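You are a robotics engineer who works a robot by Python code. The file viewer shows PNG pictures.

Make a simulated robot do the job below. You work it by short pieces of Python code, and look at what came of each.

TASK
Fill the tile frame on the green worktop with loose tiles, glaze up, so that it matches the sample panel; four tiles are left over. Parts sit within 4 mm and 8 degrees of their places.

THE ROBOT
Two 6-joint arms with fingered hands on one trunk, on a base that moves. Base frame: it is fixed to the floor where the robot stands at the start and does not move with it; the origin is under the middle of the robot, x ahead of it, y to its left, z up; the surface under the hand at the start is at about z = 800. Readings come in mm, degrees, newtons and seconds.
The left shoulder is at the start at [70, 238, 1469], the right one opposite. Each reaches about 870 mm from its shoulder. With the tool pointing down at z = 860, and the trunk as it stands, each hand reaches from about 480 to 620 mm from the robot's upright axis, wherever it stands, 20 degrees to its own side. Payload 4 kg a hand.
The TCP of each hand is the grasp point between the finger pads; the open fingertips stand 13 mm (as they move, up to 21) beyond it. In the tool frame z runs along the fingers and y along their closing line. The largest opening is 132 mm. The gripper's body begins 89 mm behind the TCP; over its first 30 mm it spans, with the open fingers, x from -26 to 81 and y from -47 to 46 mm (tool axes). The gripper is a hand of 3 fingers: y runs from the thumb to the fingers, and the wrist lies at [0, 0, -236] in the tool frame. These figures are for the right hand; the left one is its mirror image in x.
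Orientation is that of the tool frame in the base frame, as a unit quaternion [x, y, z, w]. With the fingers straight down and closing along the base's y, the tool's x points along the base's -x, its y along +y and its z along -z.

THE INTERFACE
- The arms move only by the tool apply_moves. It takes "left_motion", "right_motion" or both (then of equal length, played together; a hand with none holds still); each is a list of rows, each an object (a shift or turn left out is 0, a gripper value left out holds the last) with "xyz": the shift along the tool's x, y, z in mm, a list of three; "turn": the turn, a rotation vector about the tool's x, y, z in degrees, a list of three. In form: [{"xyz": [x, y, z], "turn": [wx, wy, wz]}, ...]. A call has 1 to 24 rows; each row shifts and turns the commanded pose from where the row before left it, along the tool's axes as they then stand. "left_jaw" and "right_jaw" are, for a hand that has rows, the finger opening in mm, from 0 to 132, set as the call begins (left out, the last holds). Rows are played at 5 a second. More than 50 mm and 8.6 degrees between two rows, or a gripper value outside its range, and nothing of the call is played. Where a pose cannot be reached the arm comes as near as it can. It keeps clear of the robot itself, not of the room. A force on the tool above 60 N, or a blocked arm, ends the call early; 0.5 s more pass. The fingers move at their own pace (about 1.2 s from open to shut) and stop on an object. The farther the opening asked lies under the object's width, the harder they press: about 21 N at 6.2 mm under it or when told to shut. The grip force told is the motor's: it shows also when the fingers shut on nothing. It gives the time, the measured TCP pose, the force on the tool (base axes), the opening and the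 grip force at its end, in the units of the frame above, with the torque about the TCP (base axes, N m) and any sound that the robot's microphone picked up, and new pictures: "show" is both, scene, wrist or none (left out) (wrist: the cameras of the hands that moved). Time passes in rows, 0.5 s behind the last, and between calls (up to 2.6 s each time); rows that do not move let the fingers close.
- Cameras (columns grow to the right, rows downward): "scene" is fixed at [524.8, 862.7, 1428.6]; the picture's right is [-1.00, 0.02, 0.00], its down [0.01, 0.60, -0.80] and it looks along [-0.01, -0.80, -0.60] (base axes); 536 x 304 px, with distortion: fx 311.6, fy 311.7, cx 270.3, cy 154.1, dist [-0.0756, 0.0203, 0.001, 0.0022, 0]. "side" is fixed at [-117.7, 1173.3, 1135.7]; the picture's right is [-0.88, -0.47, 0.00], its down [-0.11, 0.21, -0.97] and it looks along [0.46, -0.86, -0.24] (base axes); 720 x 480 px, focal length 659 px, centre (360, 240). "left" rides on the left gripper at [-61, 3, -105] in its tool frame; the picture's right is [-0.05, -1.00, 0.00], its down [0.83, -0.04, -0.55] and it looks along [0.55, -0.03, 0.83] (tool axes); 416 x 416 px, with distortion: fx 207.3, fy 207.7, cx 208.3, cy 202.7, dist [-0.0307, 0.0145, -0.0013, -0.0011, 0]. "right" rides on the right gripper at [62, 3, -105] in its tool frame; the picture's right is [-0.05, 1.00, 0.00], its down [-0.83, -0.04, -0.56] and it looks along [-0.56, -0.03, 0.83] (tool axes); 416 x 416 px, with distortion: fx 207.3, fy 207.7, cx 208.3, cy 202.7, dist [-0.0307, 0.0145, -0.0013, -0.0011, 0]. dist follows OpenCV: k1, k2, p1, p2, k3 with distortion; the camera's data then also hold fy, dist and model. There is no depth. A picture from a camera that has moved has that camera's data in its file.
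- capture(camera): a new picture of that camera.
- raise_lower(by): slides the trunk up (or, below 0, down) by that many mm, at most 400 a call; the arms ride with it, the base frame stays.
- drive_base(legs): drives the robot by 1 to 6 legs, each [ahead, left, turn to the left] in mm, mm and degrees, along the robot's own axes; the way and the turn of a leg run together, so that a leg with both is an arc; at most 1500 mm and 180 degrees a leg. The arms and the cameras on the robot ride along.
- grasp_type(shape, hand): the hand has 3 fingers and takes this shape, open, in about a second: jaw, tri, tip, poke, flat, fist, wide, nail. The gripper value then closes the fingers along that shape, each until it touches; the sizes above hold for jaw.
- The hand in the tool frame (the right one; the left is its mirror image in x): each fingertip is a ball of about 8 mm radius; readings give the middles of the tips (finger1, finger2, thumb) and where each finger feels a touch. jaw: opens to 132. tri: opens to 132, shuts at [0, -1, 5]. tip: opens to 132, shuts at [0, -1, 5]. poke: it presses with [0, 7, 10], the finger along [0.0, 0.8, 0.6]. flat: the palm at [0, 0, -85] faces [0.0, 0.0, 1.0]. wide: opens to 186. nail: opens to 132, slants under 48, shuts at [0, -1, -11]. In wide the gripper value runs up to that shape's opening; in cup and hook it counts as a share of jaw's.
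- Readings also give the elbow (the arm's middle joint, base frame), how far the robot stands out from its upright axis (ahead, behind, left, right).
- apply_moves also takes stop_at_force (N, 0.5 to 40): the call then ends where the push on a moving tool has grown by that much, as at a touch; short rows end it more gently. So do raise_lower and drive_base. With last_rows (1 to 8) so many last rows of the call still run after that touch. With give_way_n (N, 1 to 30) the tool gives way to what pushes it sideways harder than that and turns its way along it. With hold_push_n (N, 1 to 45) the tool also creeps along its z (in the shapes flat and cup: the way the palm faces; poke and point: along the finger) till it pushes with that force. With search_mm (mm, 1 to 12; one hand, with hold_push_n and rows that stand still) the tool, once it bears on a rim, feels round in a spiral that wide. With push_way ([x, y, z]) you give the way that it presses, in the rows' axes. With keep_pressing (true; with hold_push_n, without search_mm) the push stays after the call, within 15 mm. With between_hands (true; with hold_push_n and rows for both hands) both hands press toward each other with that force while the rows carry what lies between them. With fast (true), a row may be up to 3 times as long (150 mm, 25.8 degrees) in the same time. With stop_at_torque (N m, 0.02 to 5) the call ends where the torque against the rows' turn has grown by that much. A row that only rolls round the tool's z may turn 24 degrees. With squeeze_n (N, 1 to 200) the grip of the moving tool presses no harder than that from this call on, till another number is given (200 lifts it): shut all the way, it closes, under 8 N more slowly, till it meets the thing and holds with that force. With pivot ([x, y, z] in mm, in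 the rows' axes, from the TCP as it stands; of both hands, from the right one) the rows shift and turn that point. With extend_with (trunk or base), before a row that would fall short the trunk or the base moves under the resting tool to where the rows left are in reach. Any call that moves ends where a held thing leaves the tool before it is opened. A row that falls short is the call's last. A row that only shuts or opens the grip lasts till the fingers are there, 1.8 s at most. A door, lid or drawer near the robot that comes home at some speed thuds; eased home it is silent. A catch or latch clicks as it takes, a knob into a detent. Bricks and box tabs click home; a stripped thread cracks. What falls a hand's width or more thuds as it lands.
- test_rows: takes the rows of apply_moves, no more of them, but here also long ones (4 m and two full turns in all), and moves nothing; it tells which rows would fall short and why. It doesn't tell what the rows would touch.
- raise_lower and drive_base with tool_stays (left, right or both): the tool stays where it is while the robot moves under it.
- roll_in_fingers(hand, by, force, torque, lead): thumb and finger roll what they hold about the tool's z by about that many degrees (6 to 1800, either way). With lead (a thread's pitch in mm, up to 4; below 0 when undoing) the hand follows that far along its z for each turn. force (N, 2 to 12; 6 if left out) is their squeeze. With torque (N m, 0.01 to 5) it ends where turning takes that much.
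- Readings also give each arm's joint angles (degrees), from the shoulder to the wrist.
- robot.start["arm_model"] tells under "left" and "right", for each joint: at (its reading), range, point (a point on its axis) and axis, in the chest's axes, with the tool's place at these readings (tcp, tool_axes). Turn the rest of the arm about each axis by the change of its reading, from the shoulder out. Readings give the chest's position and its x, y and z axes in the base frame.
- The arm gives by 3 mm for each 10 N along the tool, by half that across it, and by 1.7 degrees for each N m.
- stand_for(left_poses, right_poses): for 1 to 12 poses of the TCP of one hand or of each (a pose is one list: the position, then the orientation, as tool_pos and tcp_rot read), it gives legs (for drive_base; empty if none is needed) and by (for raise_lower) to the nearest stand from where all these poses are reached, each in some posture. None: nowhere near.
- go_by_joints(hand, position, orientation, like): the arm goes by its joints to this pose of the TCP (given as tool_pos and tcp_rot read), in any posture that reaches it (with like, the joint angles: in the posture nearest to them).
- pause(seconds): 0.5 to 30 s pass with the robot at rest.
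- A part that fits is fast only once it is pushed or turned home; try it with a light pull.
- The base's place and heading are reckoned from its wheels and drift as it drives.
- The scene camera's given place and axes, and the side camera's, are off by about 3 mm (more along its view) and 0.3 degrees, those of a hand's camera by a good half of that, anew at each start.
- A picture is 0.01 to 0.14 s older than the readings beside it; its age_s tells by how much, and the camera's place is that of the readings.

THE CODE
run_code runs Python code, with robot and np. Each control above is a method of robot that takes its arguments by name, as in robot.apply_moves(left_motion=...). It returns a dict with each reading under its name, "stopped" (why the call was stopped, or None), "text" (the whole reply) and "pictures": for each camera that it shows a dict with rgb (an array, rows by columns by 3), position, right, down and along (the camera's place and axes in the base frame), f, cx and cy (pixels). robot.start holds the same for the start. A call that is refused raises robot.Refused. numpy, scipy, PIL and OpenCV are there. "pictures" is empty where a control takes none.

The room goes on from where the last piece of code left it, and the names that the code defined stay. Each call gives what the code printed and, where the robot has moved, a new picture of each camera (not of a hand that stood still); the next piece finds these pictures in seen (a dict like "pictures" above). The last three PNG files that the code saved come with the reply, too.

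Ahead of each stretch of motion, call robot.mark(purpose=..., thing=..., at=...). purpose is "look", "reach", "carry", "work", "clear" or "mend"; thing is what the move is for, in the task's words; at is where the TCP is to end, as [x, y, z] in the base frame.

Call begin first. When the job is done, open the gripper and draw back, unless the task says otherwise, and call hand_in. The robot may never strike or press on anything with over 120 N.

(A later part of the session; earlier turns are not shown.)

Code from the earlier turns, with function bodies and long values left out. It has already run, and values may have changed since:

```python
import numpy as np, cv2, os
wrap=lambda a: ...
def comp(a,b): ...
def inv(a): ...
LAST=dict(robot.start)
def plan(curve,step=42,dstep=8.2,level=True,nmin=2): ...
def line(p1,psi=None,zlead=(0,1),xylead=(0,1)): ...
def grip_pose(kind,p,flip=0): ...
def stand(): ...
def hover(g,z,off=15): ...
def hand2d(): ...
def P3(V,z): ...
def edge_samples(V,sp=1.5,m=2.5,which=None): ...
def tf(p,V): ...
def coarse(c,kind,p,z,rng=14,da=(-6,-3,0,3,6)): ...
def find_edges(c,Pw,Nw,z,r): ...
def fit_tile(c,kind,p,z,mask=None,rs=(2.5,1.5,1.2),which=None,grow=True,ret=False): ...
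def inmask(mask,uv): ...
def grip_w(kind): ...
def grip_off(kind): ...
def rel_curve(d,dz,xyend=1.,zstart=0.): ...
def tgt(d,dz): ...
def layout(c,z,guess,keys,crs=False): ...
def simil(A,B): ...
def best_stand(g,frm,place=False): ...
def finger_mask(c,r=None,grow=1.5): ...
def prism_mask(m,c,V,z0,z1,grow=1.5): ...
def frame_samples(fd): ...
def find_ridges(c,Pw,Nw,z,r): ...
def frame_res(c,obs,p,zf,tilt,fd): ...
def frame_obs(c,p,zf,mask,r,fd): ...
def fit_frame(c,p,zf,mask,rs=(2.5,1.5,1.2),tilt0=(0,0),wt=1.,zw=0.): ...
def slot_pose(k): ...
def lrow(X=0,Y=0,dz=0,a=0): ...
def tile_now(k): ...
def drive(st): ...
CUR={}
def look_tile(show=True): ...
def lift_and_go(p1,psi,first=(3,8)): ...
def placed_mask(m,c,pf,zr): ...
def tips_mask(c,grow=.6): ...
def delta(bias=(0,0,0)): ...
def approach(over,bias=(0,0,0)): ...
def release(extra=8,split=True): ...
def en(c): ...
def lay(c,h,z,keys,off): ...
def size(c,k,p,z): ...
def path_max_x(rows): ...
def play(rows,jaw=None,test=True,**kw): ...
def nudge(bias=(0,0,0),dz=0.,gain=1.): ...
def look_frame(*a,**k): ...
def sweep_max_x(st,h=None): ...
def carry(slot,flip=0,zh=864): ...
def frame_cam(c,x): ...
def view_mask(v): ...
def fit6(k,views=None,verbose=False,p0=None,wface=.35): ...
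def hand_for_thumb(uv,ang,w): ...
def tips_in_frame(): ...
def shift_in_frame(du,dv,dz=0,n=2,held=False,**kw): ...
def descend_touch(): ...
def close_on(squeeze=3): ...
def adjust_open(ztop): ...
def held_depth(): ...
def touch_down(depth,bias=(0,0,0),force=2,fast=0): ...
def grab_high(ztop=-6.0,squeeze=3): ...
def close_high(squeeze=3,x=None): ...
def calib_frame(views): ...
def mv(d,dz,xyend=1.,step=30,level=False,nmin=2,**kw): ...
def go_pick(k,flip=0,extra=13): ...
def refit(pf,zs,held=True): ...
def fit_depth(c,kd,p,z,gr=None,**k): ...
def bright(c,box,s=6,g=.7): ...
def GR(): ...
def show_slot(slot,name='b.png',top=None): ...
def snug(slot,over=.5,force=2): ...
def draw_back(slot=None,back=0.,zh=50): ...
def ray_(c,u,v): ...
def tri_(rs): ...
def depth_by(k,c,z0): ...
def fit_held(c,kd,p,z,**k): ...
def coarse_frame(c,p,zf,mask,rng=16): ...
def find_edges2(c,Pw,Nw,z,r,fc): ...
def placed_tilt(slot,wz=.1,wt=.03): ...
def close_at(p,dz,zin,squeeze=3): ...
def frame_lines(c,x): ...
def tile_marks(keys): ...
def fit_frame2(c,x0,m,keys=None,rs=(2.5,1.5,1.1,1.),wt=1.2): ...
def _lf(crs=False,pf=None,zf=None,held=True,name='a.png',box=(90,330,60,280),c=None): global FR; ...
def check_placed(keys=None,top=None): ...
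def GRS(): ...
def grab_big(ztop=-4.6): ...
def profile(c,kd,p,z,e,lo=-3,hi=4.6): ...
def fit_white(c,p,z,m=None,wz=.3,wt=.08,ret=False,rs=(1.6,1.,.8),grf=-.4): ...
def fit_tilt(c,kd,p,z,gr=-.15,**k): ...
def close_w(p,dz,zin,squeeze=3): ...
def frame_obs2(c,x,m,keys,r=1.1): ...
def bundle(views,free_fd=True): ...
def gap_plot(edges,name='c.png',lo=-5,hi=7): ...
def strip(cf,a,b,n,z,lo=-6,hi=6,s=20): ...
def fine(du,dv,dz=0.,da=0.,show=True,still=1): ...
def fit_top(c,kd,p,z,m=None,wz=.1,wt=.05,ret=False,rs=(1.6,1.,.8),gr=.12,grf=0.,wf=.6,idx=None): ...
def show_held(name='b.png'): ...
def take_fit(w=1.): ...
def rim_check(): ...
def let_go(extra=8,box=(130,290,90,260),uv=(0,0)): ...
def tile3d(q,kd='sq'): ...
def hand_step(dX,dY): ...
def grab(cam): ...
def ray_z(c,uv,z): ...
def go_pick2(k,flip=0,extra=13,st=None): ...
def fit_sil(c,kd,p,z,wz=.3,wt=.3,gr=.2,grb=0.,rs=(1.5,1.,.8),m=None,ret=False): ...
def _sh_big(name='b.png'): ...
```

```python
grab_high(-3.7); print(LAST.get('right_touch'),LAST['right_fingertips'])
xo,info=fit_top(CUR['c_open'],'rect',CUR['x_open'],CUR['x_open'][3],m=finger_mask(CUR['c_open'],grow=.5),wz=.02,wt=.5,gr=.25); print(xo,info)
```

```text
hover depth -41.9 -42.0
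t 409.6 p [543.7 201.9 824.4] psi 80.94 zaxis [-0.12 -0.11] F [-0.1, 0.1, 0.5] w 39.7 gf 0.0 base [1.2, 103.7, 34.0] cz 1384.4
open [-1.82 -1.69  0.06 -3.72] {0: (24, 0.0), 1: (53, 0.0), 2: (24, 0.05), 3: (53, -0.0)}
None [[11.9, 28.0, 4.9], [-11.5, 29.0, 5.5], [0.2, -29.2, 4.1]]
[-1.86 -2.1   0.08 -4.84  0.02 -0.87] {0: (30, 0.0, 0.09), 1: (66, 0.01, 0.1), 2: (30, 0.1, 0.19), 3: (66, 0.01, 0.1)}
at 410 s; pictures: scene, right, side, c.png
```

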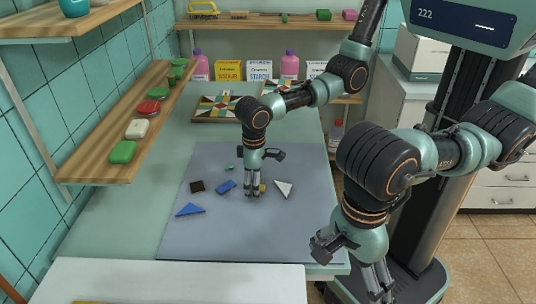

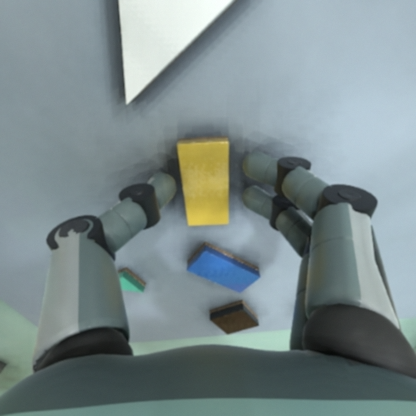

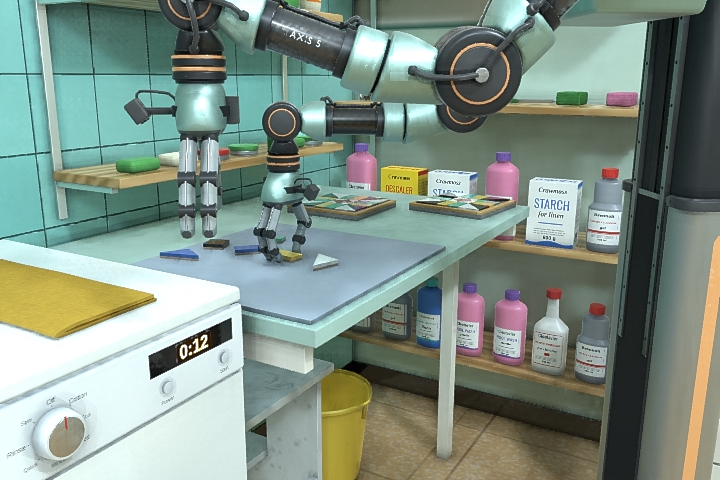

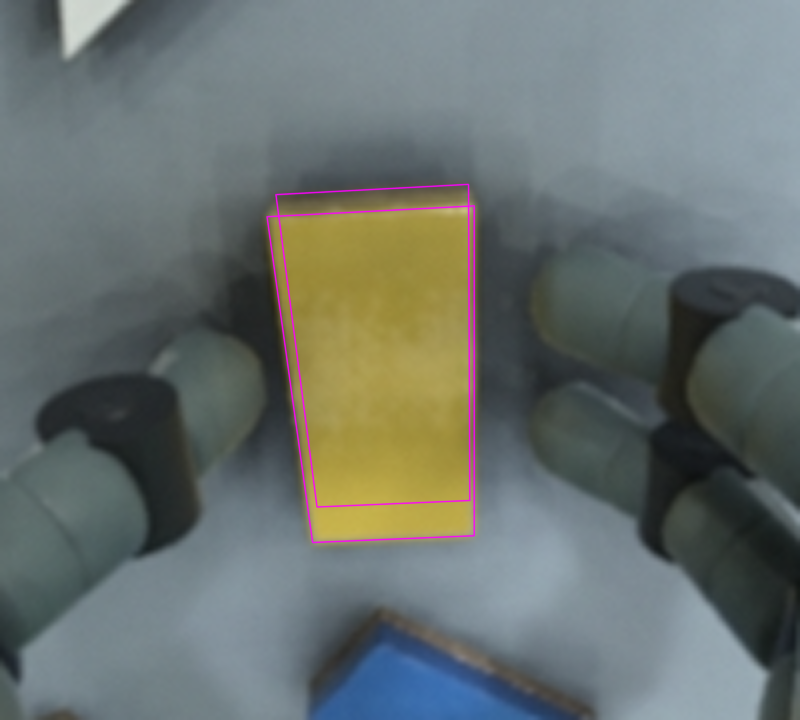

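```python
CUR['ztop']=-4.3; close_high(x=np.array([-1.4,-1.8,0.05,-4.8]))
xs,info=fit_top(CUR['c_shut'],'rect',CUR['inh'],CUR['zin'],wz=.02,wt=.5,gr=.25); print(xs,info)
```

```text
t 410.7 p [547.5 199.  824.2] psi 80.94 zaxis [-0.01 -0.11] F [-0.9, 0.4, -0.7] w 23.4 gf 2.9 base [1.2, 103.7, 34.0] cz 1384.3
[[12.5, 21.3, 5.0], [-11.7, 21.6, 6.6], [-0.2, -21.4, 4.9]] [[12.0, 14.8, 5.2], [-11.2, 14.7, 6.1], [0.0, -13.9, 5.2]] [-0.03, -0.18, 0.45]
shut [ 0.74  0.66 -0.51 -3.71] {0: (24, -0.01), 1: (25, 0.01), 2: (24, 0.0), 3: (40, -0.01)}
[ 0.72  0.37 -0.55 -4.62 -0.1  -0.69] {0: (30, -0.0, 0.1), 1: (31, -0.01, 0.08), 2: (30, 0.0, 0.15), 3: (49, -0.0, 0.17)}
at 411 s; pictures: scene, right, side, b.png
```

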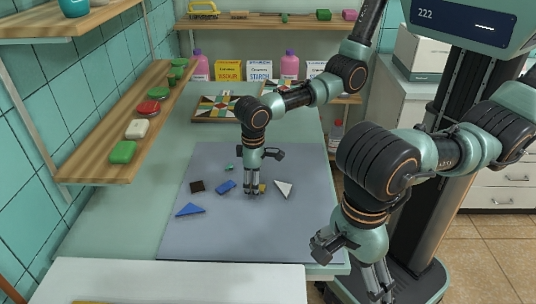

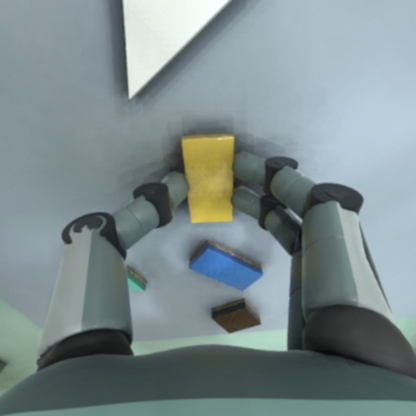

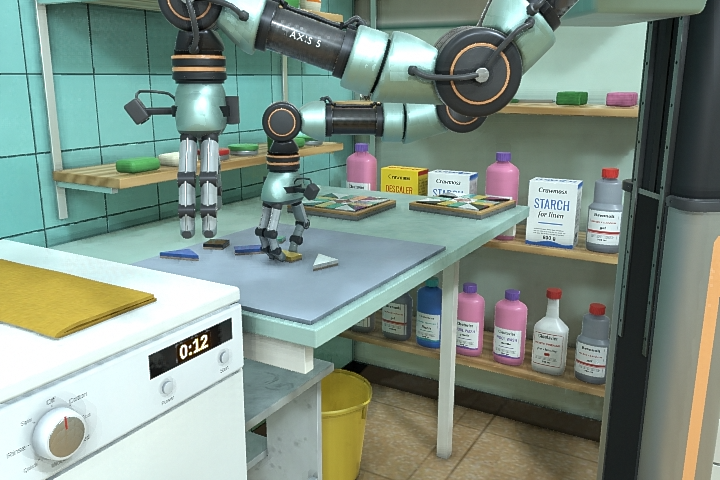

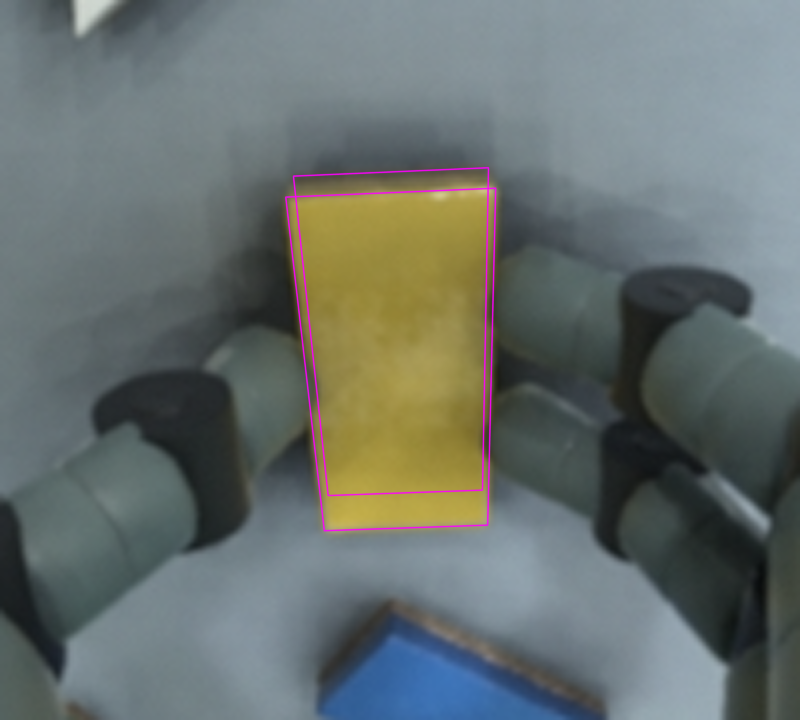

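```python
CUR['inh']=np.array([0.3,0.35,-0.5]); CUR['zin']=-4.7
carry('Y0',0)
for nm in ('c_air','c'):
    for wz,wt in ((.02,.5),(1,1)):
        print(nm,wz,fit_top(CUR[nm],'rect',CUR['inh'],-4.8,wz=wz,wt=wt,gr=.25))
fit6('W1');fit6('Y3')
```

```text
stand [ 0.5 80.   8. ] goal [ 497.2 -474.4   82.3] arm first True
t 414.8 p [ 697.1 -174.7  864.1] psi 108.06 zaxis [0.23 0.04] F [0.1, 0.8, 0.0] w 24.2 gf 2.6 base [1.2, 103.7, 34.0] cz 1385.4
[[12.5, 15.2, 4.9], [-11.1, 15.3, 4.8], [0.1, -14.3, 5.2]]
t 417.0 p [ 510.3 -470.1  864.9] psi 82.55 zaxis [0.24 0.1 ] F [0.2, 0.2, -0.1] w 23.9 gf 2.8 base [-5.0, 80.8, 8.6] cz 1384.9
coarse shift [-1. -2.  0.]
frame [  8.4   70.85 -90.47 -48.46   0.12   0.23] [(98, 0.1), (325, 0.11)] rib z 816.4
held [ 0.6  -0.01 -0.01] {'grow': np.float64(-0.32), 'n': 65, 'edge': {0: -0.09, 1: 0.21, 2: -0.1, 3: -0.0}, 'rms': 0.1} was [ 0.3   0.35 -0.5 ] | off goal [10.33  6.5  -0.03] bottom over ribs 33.8
held [ 0.99 -0.21 -0.55 -4.77 -1.6   1.76] {0: (30, 0.03, 0.19), 1: (24, -0.19, 0.26), 2: (30, 0.01, 0.15), 3: (46, -0.0, 0.12)} -> foot [ 0.71  0.1  -0.55]
foot off goal [10.58  6.92 -0.08]
c_air 0.02 (array([ 0.86, -0.58, -0.24, -6.3 ,  0.21, -1.67]), {0: (30, 0.06, 0.21), 1: (27, -0.08, 0.2), 2: (30, 0.2, 0.15), 3: (46, -0.11, 0.17)})
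c_air 1 (array([ 1.11,  0.08, -0.39, -4.82,  0.07, -0.36]), {0: (30, 0.02, 0.21), 1: (25, -0.51, 0.27), 2: (30, 0.09, 0.13), 3: (46, -0.09, 0.18)})
c 0.02 (array([ 0.89, -0.87, -0.29, -6.39, -0.41,  0.41]), {0: (30, -0.0, 0.24), 1: (25, -0.08, 0.38), 2: (30, 0.0, 0.15), 3: (45, -0.0, 0.12)})
c 1 (array([ 1.  , -0.38, -0.28, -5.43, -0.07,  0.7 ]), {0: (30, -0.11, 0.25), 1: (23, -0.21, 0.38), 2: (30, -0.2, 0.14), 3: (45, -0.01, 0.1)})
W1 pose [-51.37  69.83  46.38] dz -2.0 tilt [5.3 1.2] grow 0.10 corners [(-32, 33, -0.9), (-33, 89, 0.1), (-89, 88, -5.1)] views 2
Y3 pose [-14.05 -60.05   0.73] dz -0.4 tilt [ 0.1 -0. ] grow 0.02 corners [(-28, -89, -0.4), (0, -88, -0.4), (-1, -32, -0.4), (-28, -32, -0.5)] views 8
at 417 s; pictures: scene, right, left, side, a.png, b.png
```

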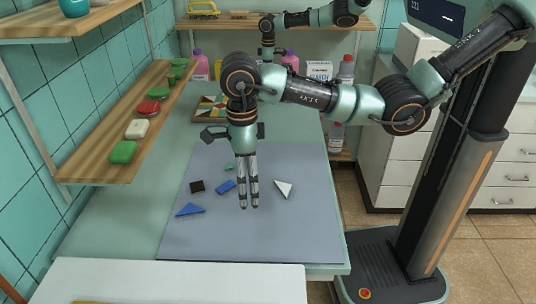

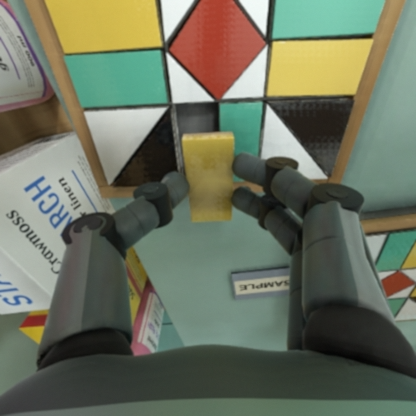

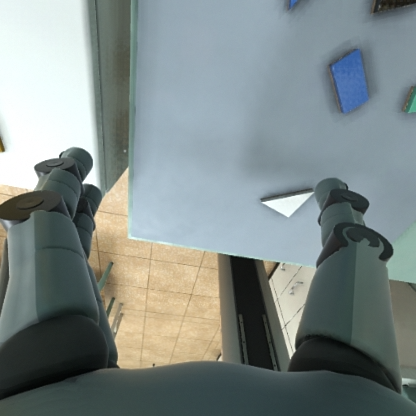

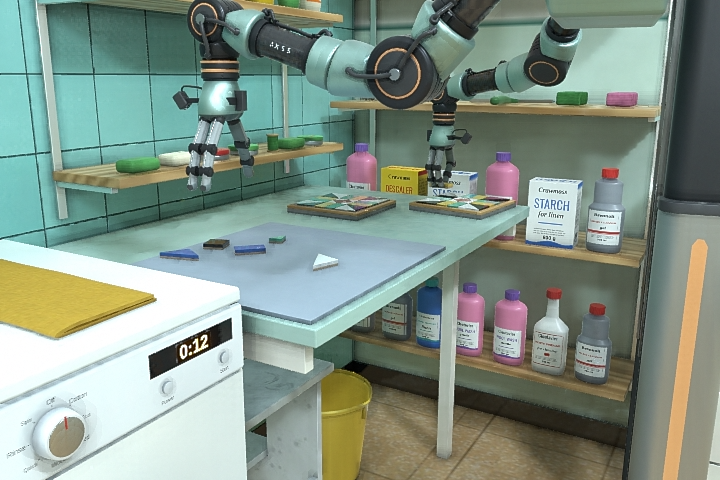

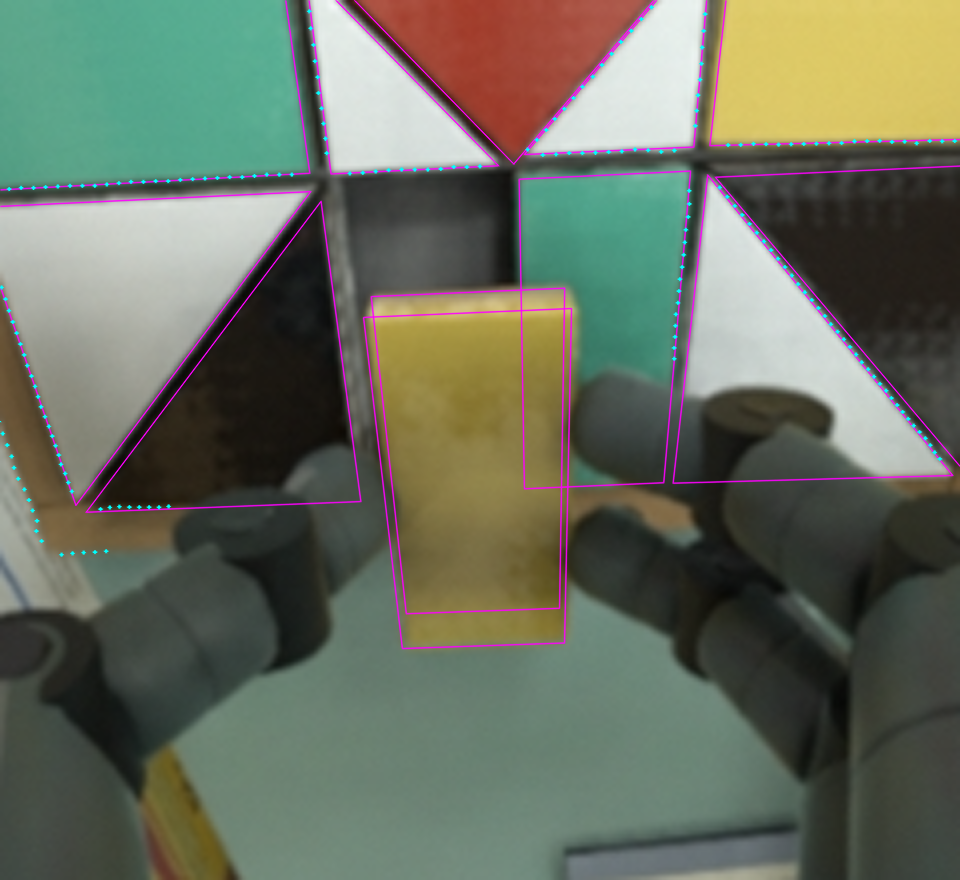

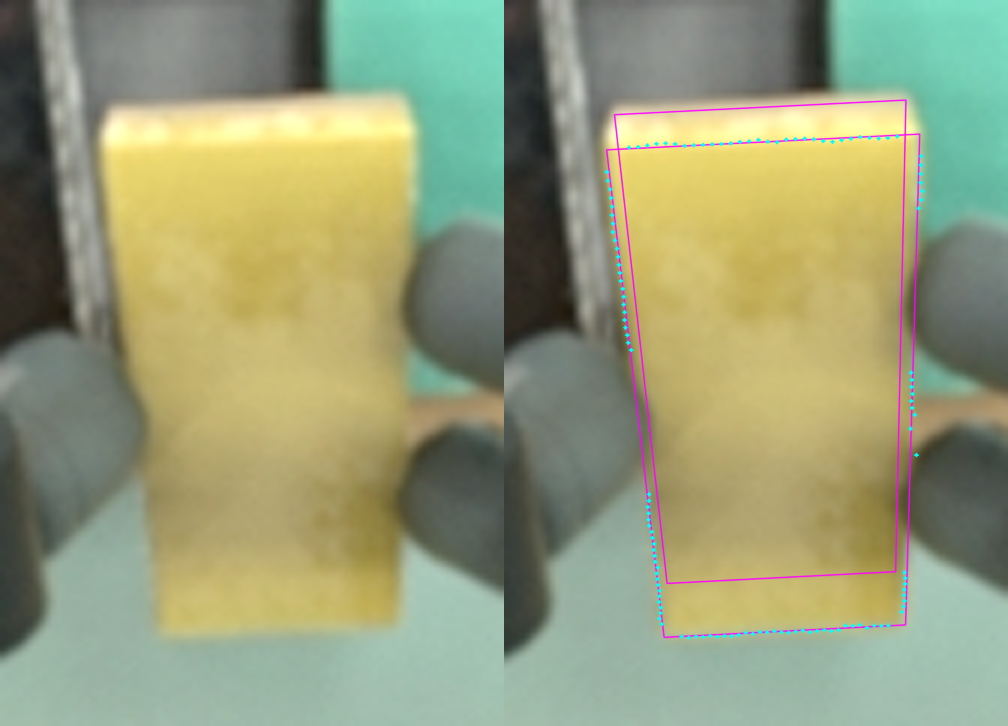

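```python
CUR['inh']=np.array([0.7,0.25,-0.35]); CUR['zin']=-4.8
CUR['goal']=np.array([60.2,-14.2,90.2])
approach(9.0); print(fit_sil(CUR['c'],'rect',CUR['inh'],CUR['zin'],wz=3,wt=.6,grb=.1,gr=.25))
```

```text
t 418.1 p [ 499.6 -475.3  840.7] psi 82.55 zaxis [0.12 0.11] F [-0.4, -0.2, -0.5] w 23.9 gf 2.8 base [-5.0, 80.7, 8.6] cz 1385.0
frame [ 15.    60.96 -90.56 -23.81   0.06   0.1 ] [(73, 0.1), (276, 0.11)] rib z 816.9
held [ 0.98  0.33 -0.51] {'grow': np.float64(0.12), 'n': 57, 'edge': {0: -0.01, 1: 0.03, 2: -0.17, 3: -0.0}, 'rms': 0.09} was [ 0.7   0.25 -0.35] | off goal [0.65 0.49 0.01] bottom over ribs 9.0
held [ 1.01 -0.28 -0.56 -4.76 -0.61  1.6 ] {0: (30, -0.01, 0.1), 1: (27, 0.01, 0.07), 2: (28, -0.07, 0.21), 3: (46, -0.01, 0.12)} -> foot [ 0.9  -0.   -0.56]
foot off goal [ 0.9  0.7 -0.2]
(array([ 1.04,  0.5 , -0.36, -4.85, -0.17, -0.12]), {0: (29, 0.0, 0.11), 1: (26, -0.1, 0.11), 2: (29, -0.0, 0.09), 3: (45, -0.09, 0.11)})
at 418 s; pictures: scene, right, side, a.png, b.png
```

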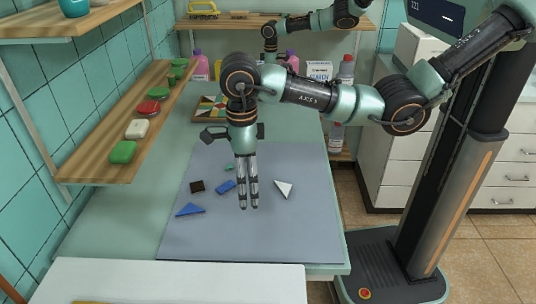

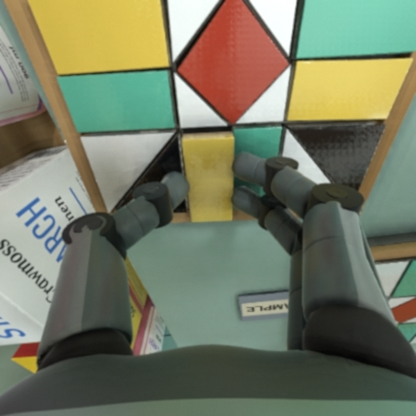

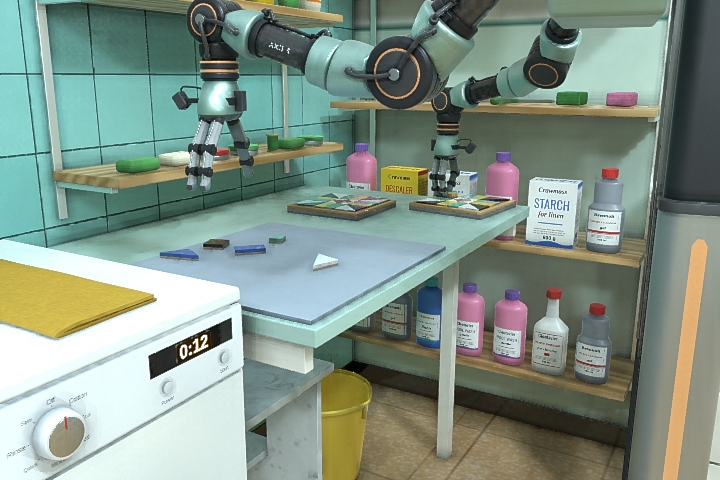

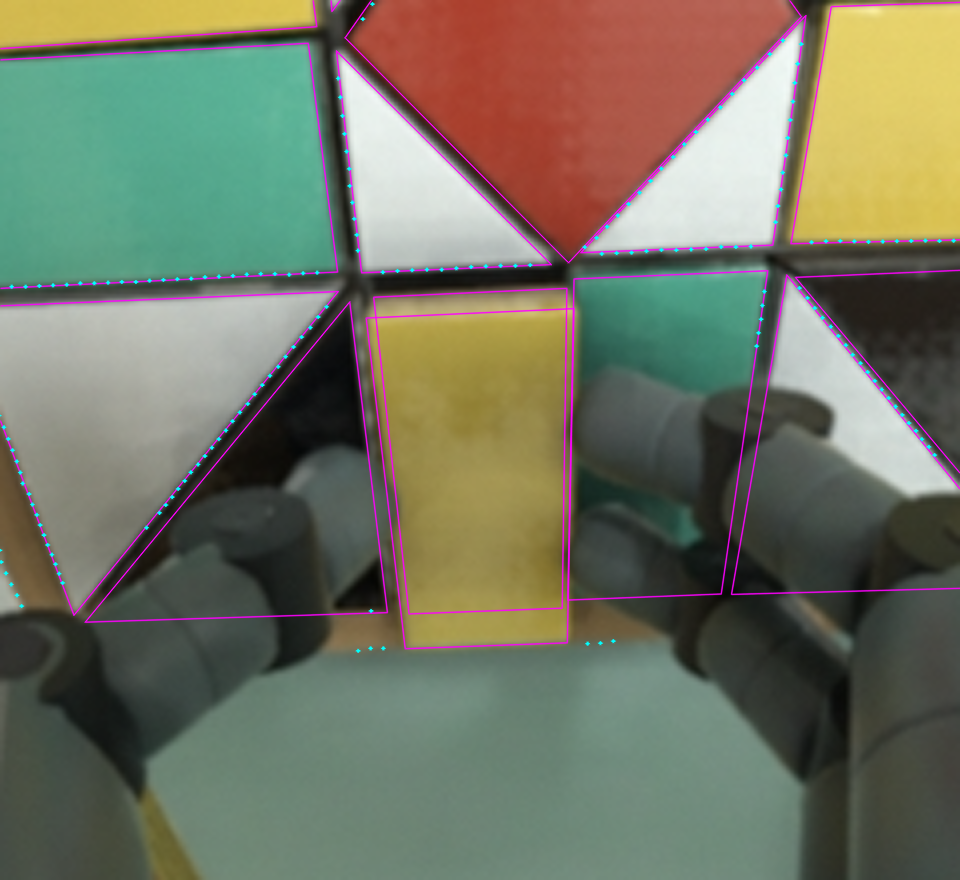

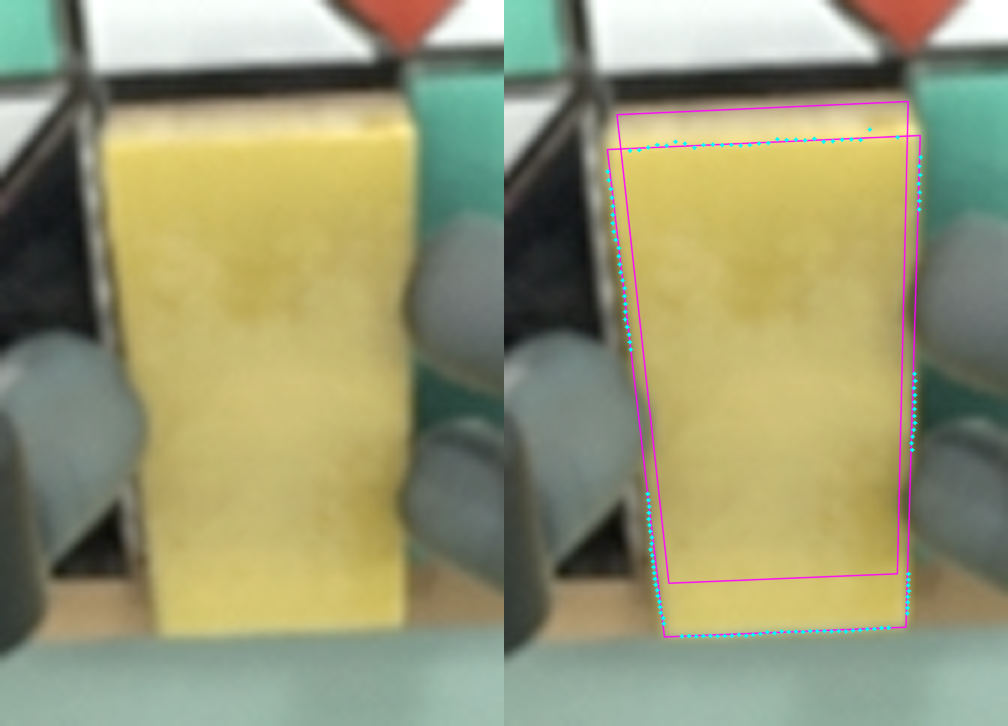

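```python
CUR['inh']=np.array([1.02,0.35,-0.4])
fine(-0.45,-0.65,-0.9,0); print(fit_sil(CUR['c'],'rect',CUR['inh'],CUR['zin'],wz=3,wt=.6,grb=.1,gr=.25))
```

```text
t 418.6 p [ 501.2 -475.8  838. ] psi 82.55 zaxis [ 0.23 -0.01] F [1.0, -0.4, -0.4] w 23.9 gf 2.8 base [-5.0, 80.7, 8.6] cz 1385.0
frame [ 15.99  61.02 -90.5  -23.04  -0.01   0.09] [(79, 0.1), (276, 0.11)] rib z 815.0
held [0.92 1.08 1.17] {'grow': np.float64(0.82), 'n': 44, 'edge': {0: 0.01, 1: -0.0, 3: -0.01}, 'rms': 0.12} was [ 1.02  0.35 -0.4 ] | off goal [ 0.6  -0.23 -0.1 ] bottom over ribs 8.2
asked [-0.45 -0.65 -0.9   0.  ] got [ 0.05 -1.04 -0.77 -0.05] joints [ 0.3 -0.1  0.  -0.6 -0.2  0.1 -0.3]
held [ 1.15  0.55 -0.74 -4.71 -1.27 -0.43] {0: (30, 0.0, 0.13), 1: (28, 0.03, 0.22), 2: (12, 0.04, 0.28), 3: (30, 0.0, 0.28)} -> foot [ 0.93  0.47 -0.74]
foot off goal [ 0.48 -0.33 -0.44]
(array([ 1.16,  0.5 , -0.34, -4.78, -0.24, -0.15]), {0: (29, 0.0, 0.16), 1: (26, 0.01, 0.27), 2: (29, 0.01, 0.08), 3: (22, 0.01, 0.29)})
at 419 s; pictures: scene, side, a.png, b.png
```

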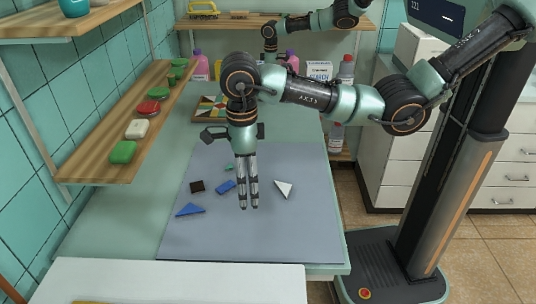

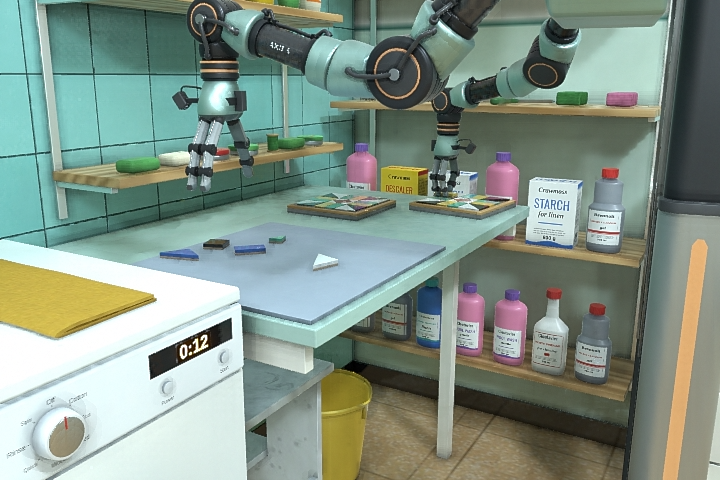

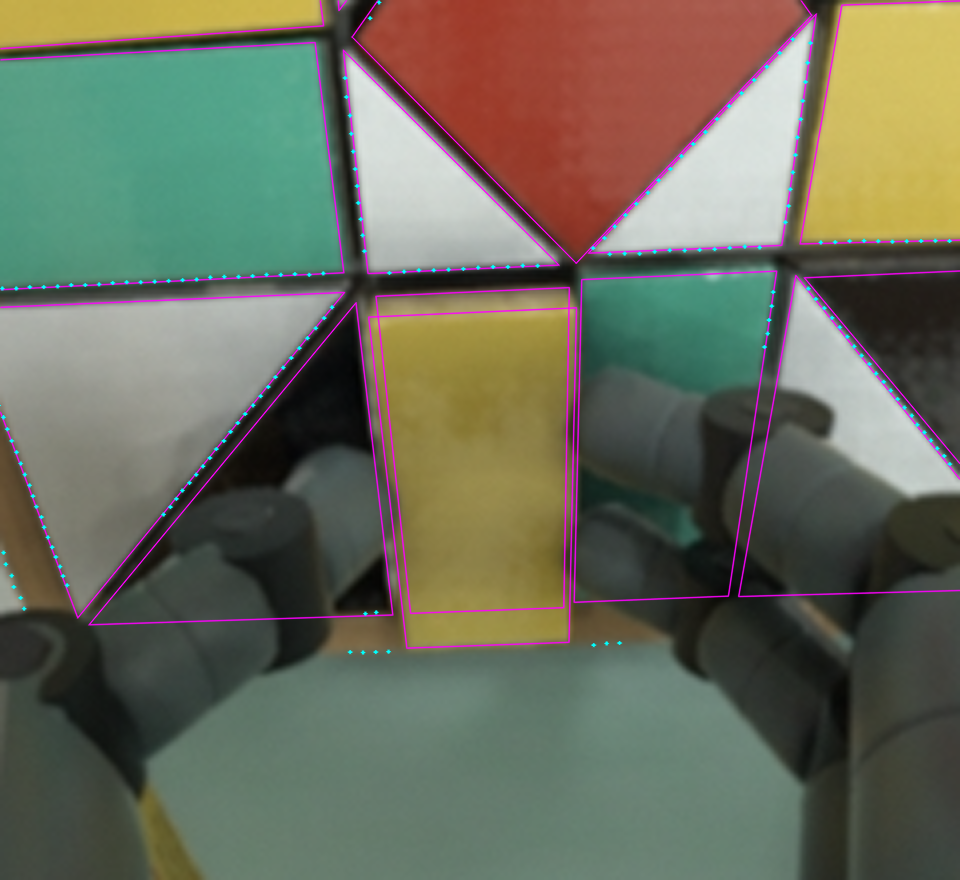

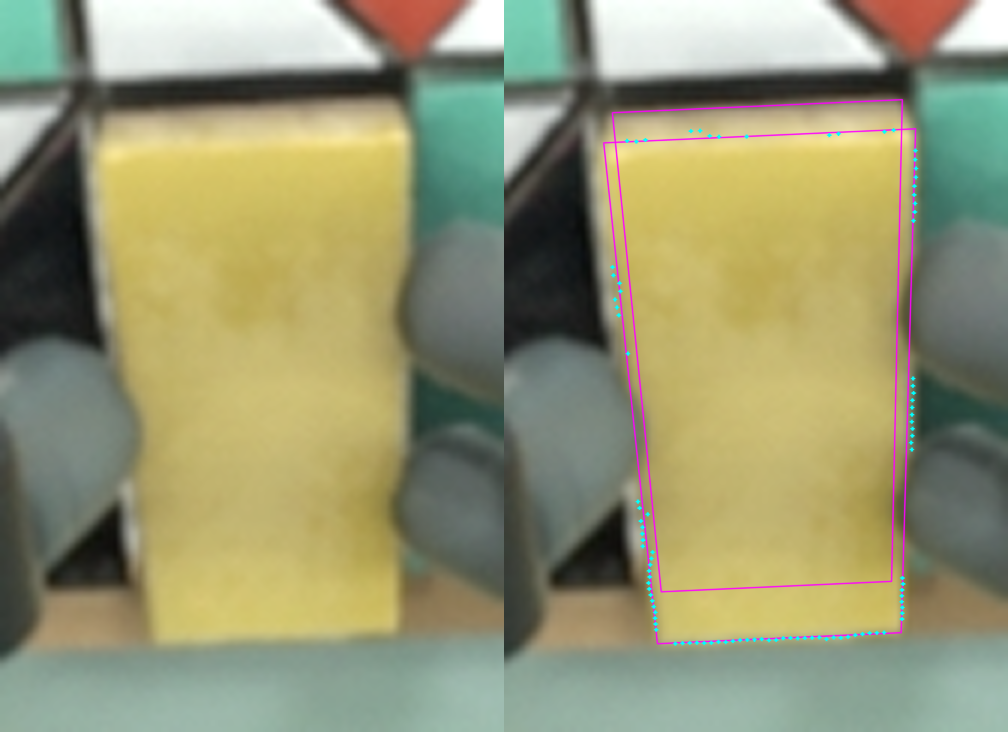

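```python
fine(-0.45,0.2,0,0); print(fit_sil(CUR['c'],'rect',CUR['inh'],CUR['zin'],wz=3,wt=.6,grb=.1,gr=.25))
```

```text
t 419.1 p [ 499.  -475.8  838.2] psi 82.55 zaxis [0.24 0.1 ] F [-0.3, 0.3, -0.8] w 23.5 gf 2.5 base [-5.0, 80.7, 8.6] cz 1385.0
frame [ 15.73  60.38 -90.53 -23.07   0.03   0.12] [(81, 0.1), (274, 0.11)] rib z 815.1
held [ 1.06  0.05 -0.53] {'grow': np.float64(-0.05), 'n': 61, 'edge': {0: -0.07, 1: 0.09, 2: -0.58, 3: 0.15}, 'rms': 0.17} was [ 1.02  0.35 -0.4 ] | off goal [-0.03  0.05 -0.07] bottom over ribs 8.3
asked [-0.45  0.2   0.    0.  ] got [-0.63  0.29  0.03  0.03] joints [-0.4  0.1  0.   0.4  0.2  0.   0.2]
held [ 1.09 -0.11 -0.67 -4.85 -0.57  0.91] {0: (30, 0.01, 0.1), 1: (27, -0.04, 0.2), 2: (11, -0.02, 0.34), 3: (45, -0.02, 0.23)} -> foot [ 0.99  0.05 -0.67]
foot off goal [ 0.27  0.03 -0.34]
(array([ 1.16,  0.49, -0.59, -4.82, -0.21, -0.19]), {0: (29, 0.0, 0.12), 1: (26, -0.25, 0.2), 2: (29, 0.0, 0.11), 3: (42, -0.07, 0.24)})
at 419 s; pictures: scene, side, a.png, b.png
```

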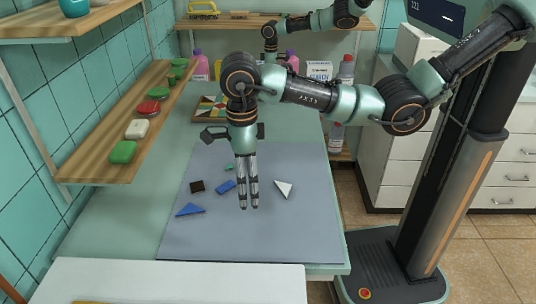

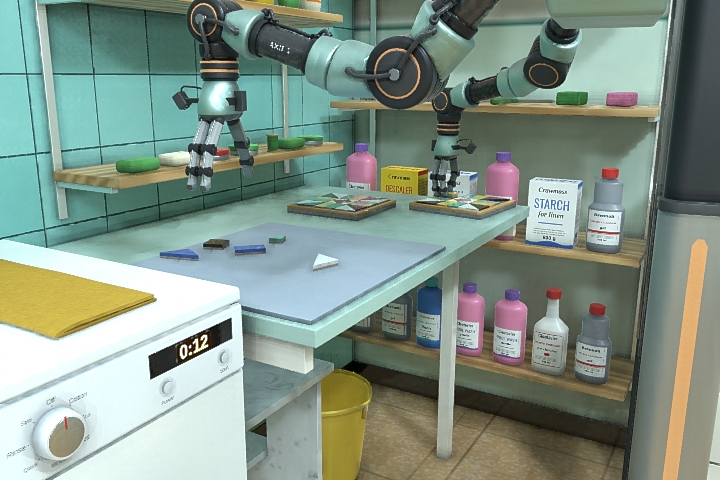

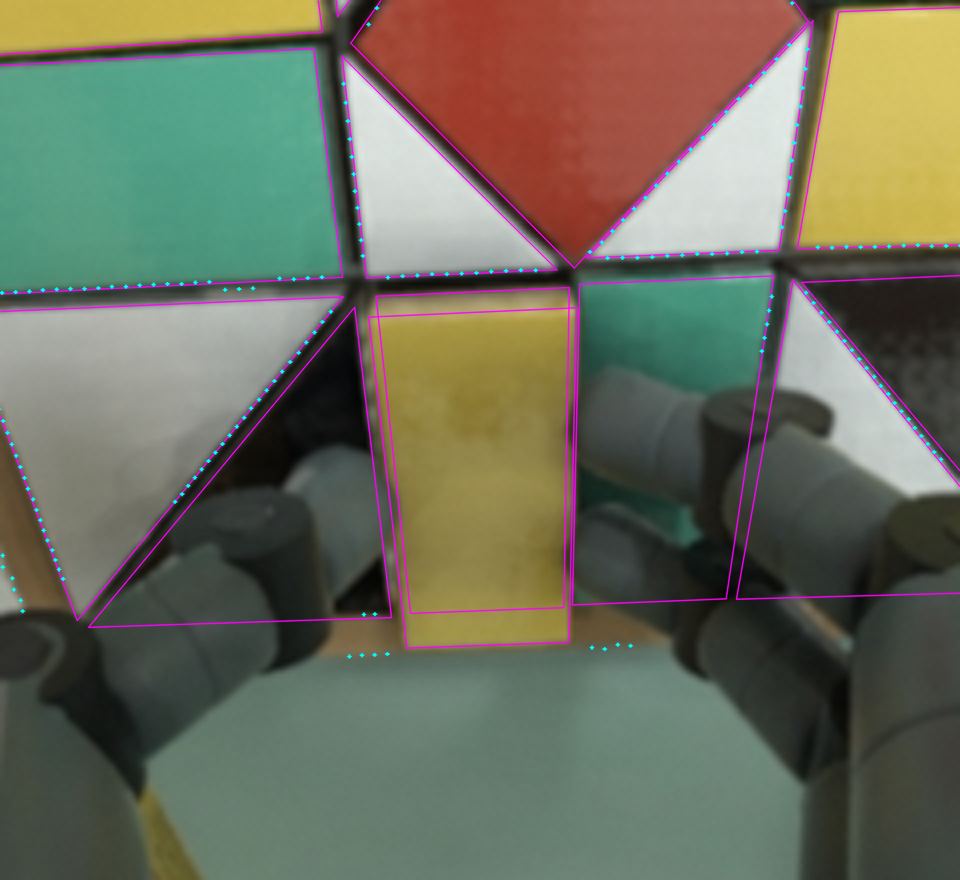

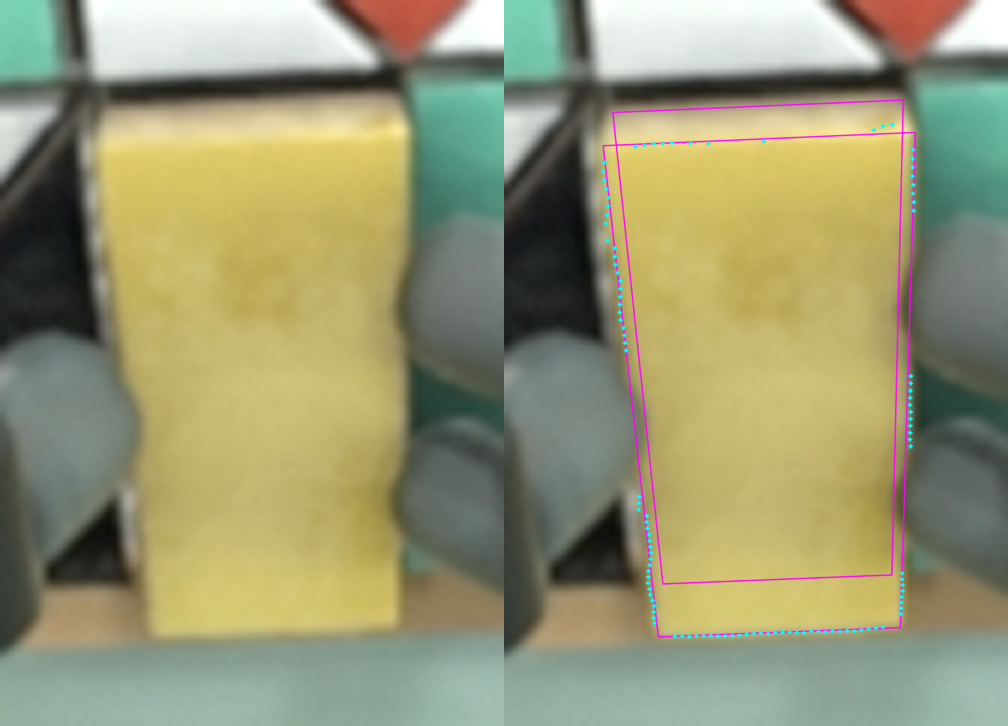

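```python
let_go(8)
```

```text
t 420.2 p [ 498.9 -475.8  838.4] psi 82.55 zaxis [ 0.23 -0.01] F [0.1, 0.2, -0.2] w 31.8 gf 0.2 base [-5.0, 80.7, 8.6] cz 1385.0
None []
frame [ 15.66  60.26 -90.53 -23.27   0.09   0.08] [(96, 0.1), (258, 0.11)] rib z 815.1
hand moved [-0.12  0.07 -0.  ] before [ 60.17 -14.15  90.13]
Y0 [ 60.48 -13.84  88.35] off [ 0.26  0.2  -1.65] {'grow': np.float64(0.11), 'n': 96, 'edge': {0: 0.28, 1: -0.1, 2: 0.11, 3: -0.09}, 'rms': 0.11}
at 420 s; pictures: scene, right, side, a.png, b.png
```

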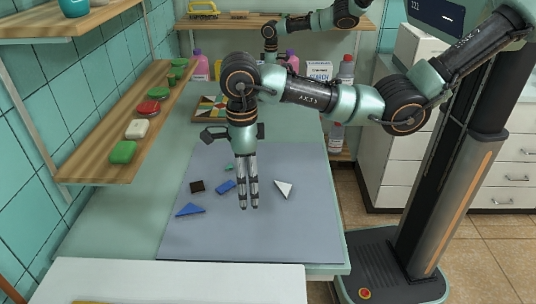

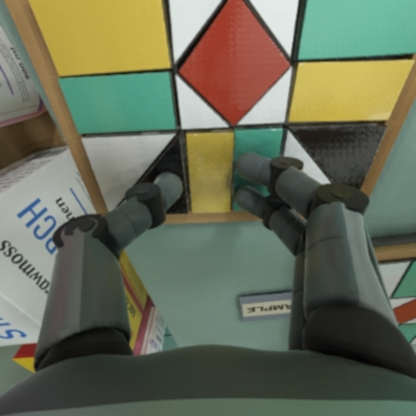

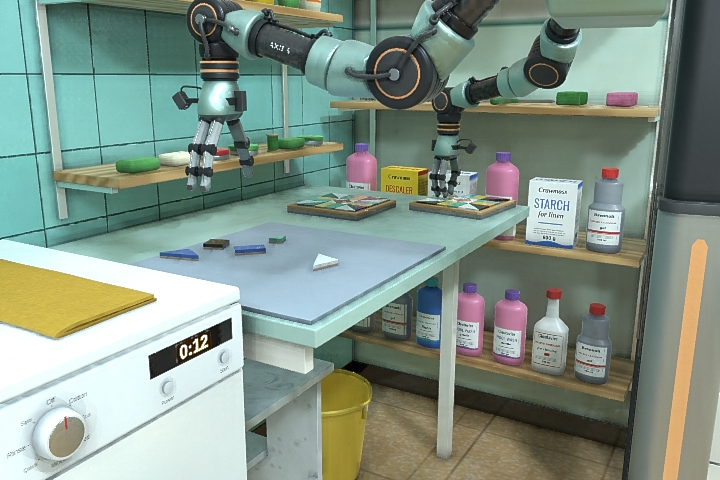

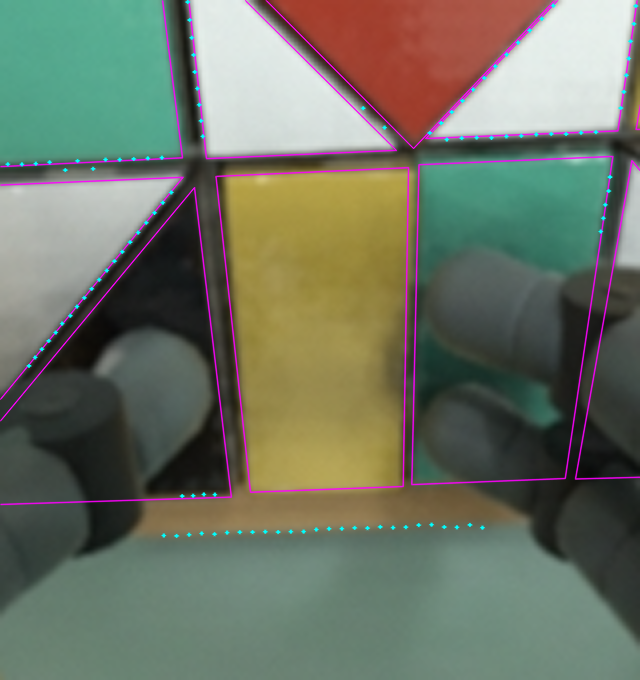

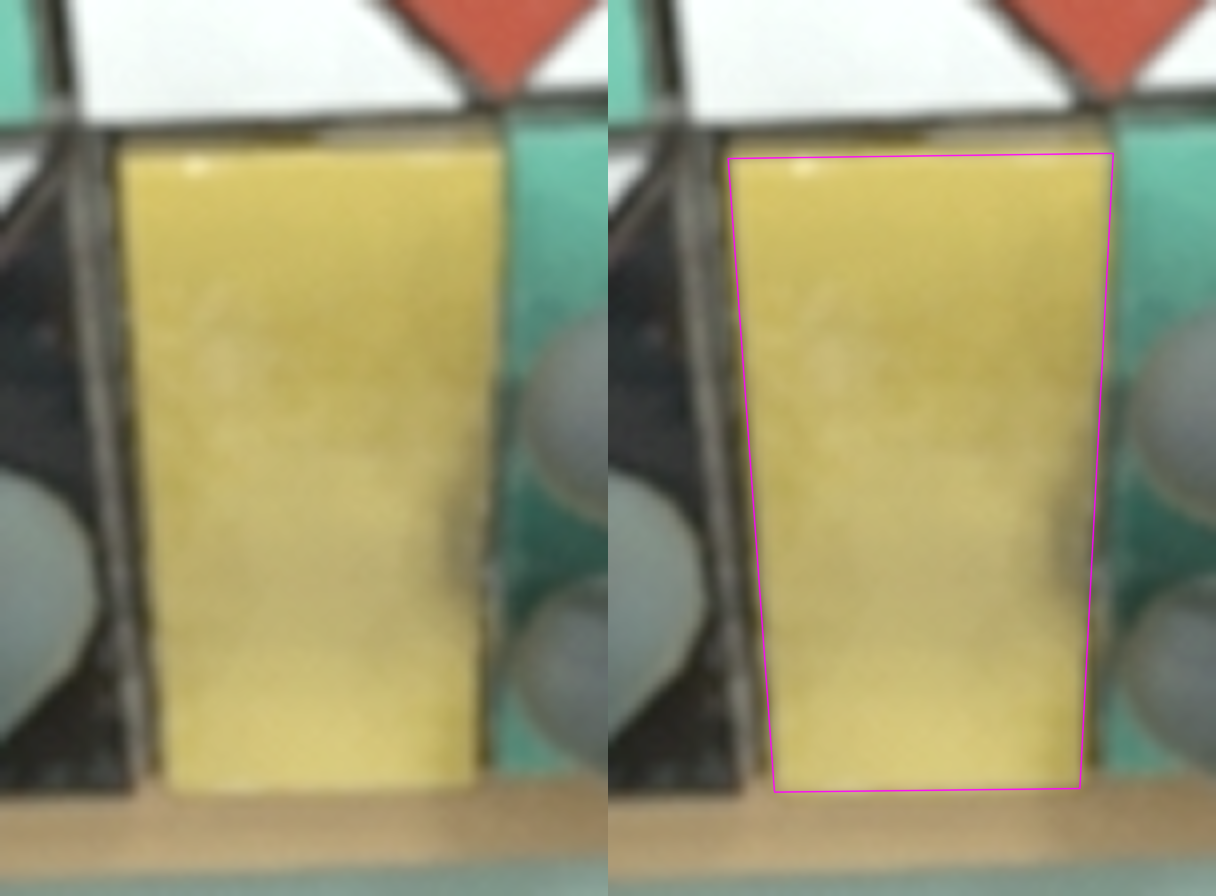

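```python
draw_back()
g=grip_pose('big',tile_now('w2'),0); st=best_stand(g,stand()); print(g.round(1),st,wrap(g[2]-st[2]))
h=hover(g,864,12); hw=comp(stand(),comp(inv(st),(h[0],h[1],g[2]))); rows=plan(line([hw[0],hw[1],864],hw[2])); print(hw,len(rows),path_max_x(rows),sweep_max_x(st,hw))
print(robot.test_rows(right_motion=rows)['text'])
print([l for l in LAST['text'].split('\n') if 'allow' in l], np.sum([r['turn'][2] for r in rows]))
```

```text
t 421.4 p [ 510.5 -477.8  866.3] psi 82.55 zaxis [ 0.23 -0.01] F [-0.7, 0.0, -0.1] w 32.6 gf 0.1 base [-5.0, 80.7, 8.6] cz 1384.9
frame [ 15.65  71.88 -90.47 -50.     0.04   0.15] [(104, 0.1), (314, 0.1)] rib z 816.3
Y0 [ 60.42 -13.97  88.61] off [ 0.2   0.06 -1.39] {'grow': np.float64(0.16), 'n': 100, 'edge': {0: 0.14, 1: 0.0, 2: 0.42, 3: -0.09}, 'rms': 0.1}
Y0 pose [ 60.44 -13.9   88.47] dz -0.6 tilt [ 1.3 -0.9] grow 0.10 corners [(88, -29, 0.2), (89, -1, -0.2), (32, 1, -1.4), (32, -27, -1.0)] views 2
[ 459.2  203.7 -154.1] [ 0.6 77.6 54. ] 151.94513335957163
[ 416.16580589 -149.47360574  160.49091433] 11 559.8399219781791 529.1548398728886
every row is in reach
right fingertips at the last pose, as now bent (base frame): [[389.0, -152.0, 859.0], [397.0, -129.0, 859.0], [439.0, -157.0, 860.0]]
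["right joints allow a turn about the tool's z of: [270.0, -70.0]"] -77.94099999999999
at 421 s; pictures: scene, right, side, a.png, b.png
```

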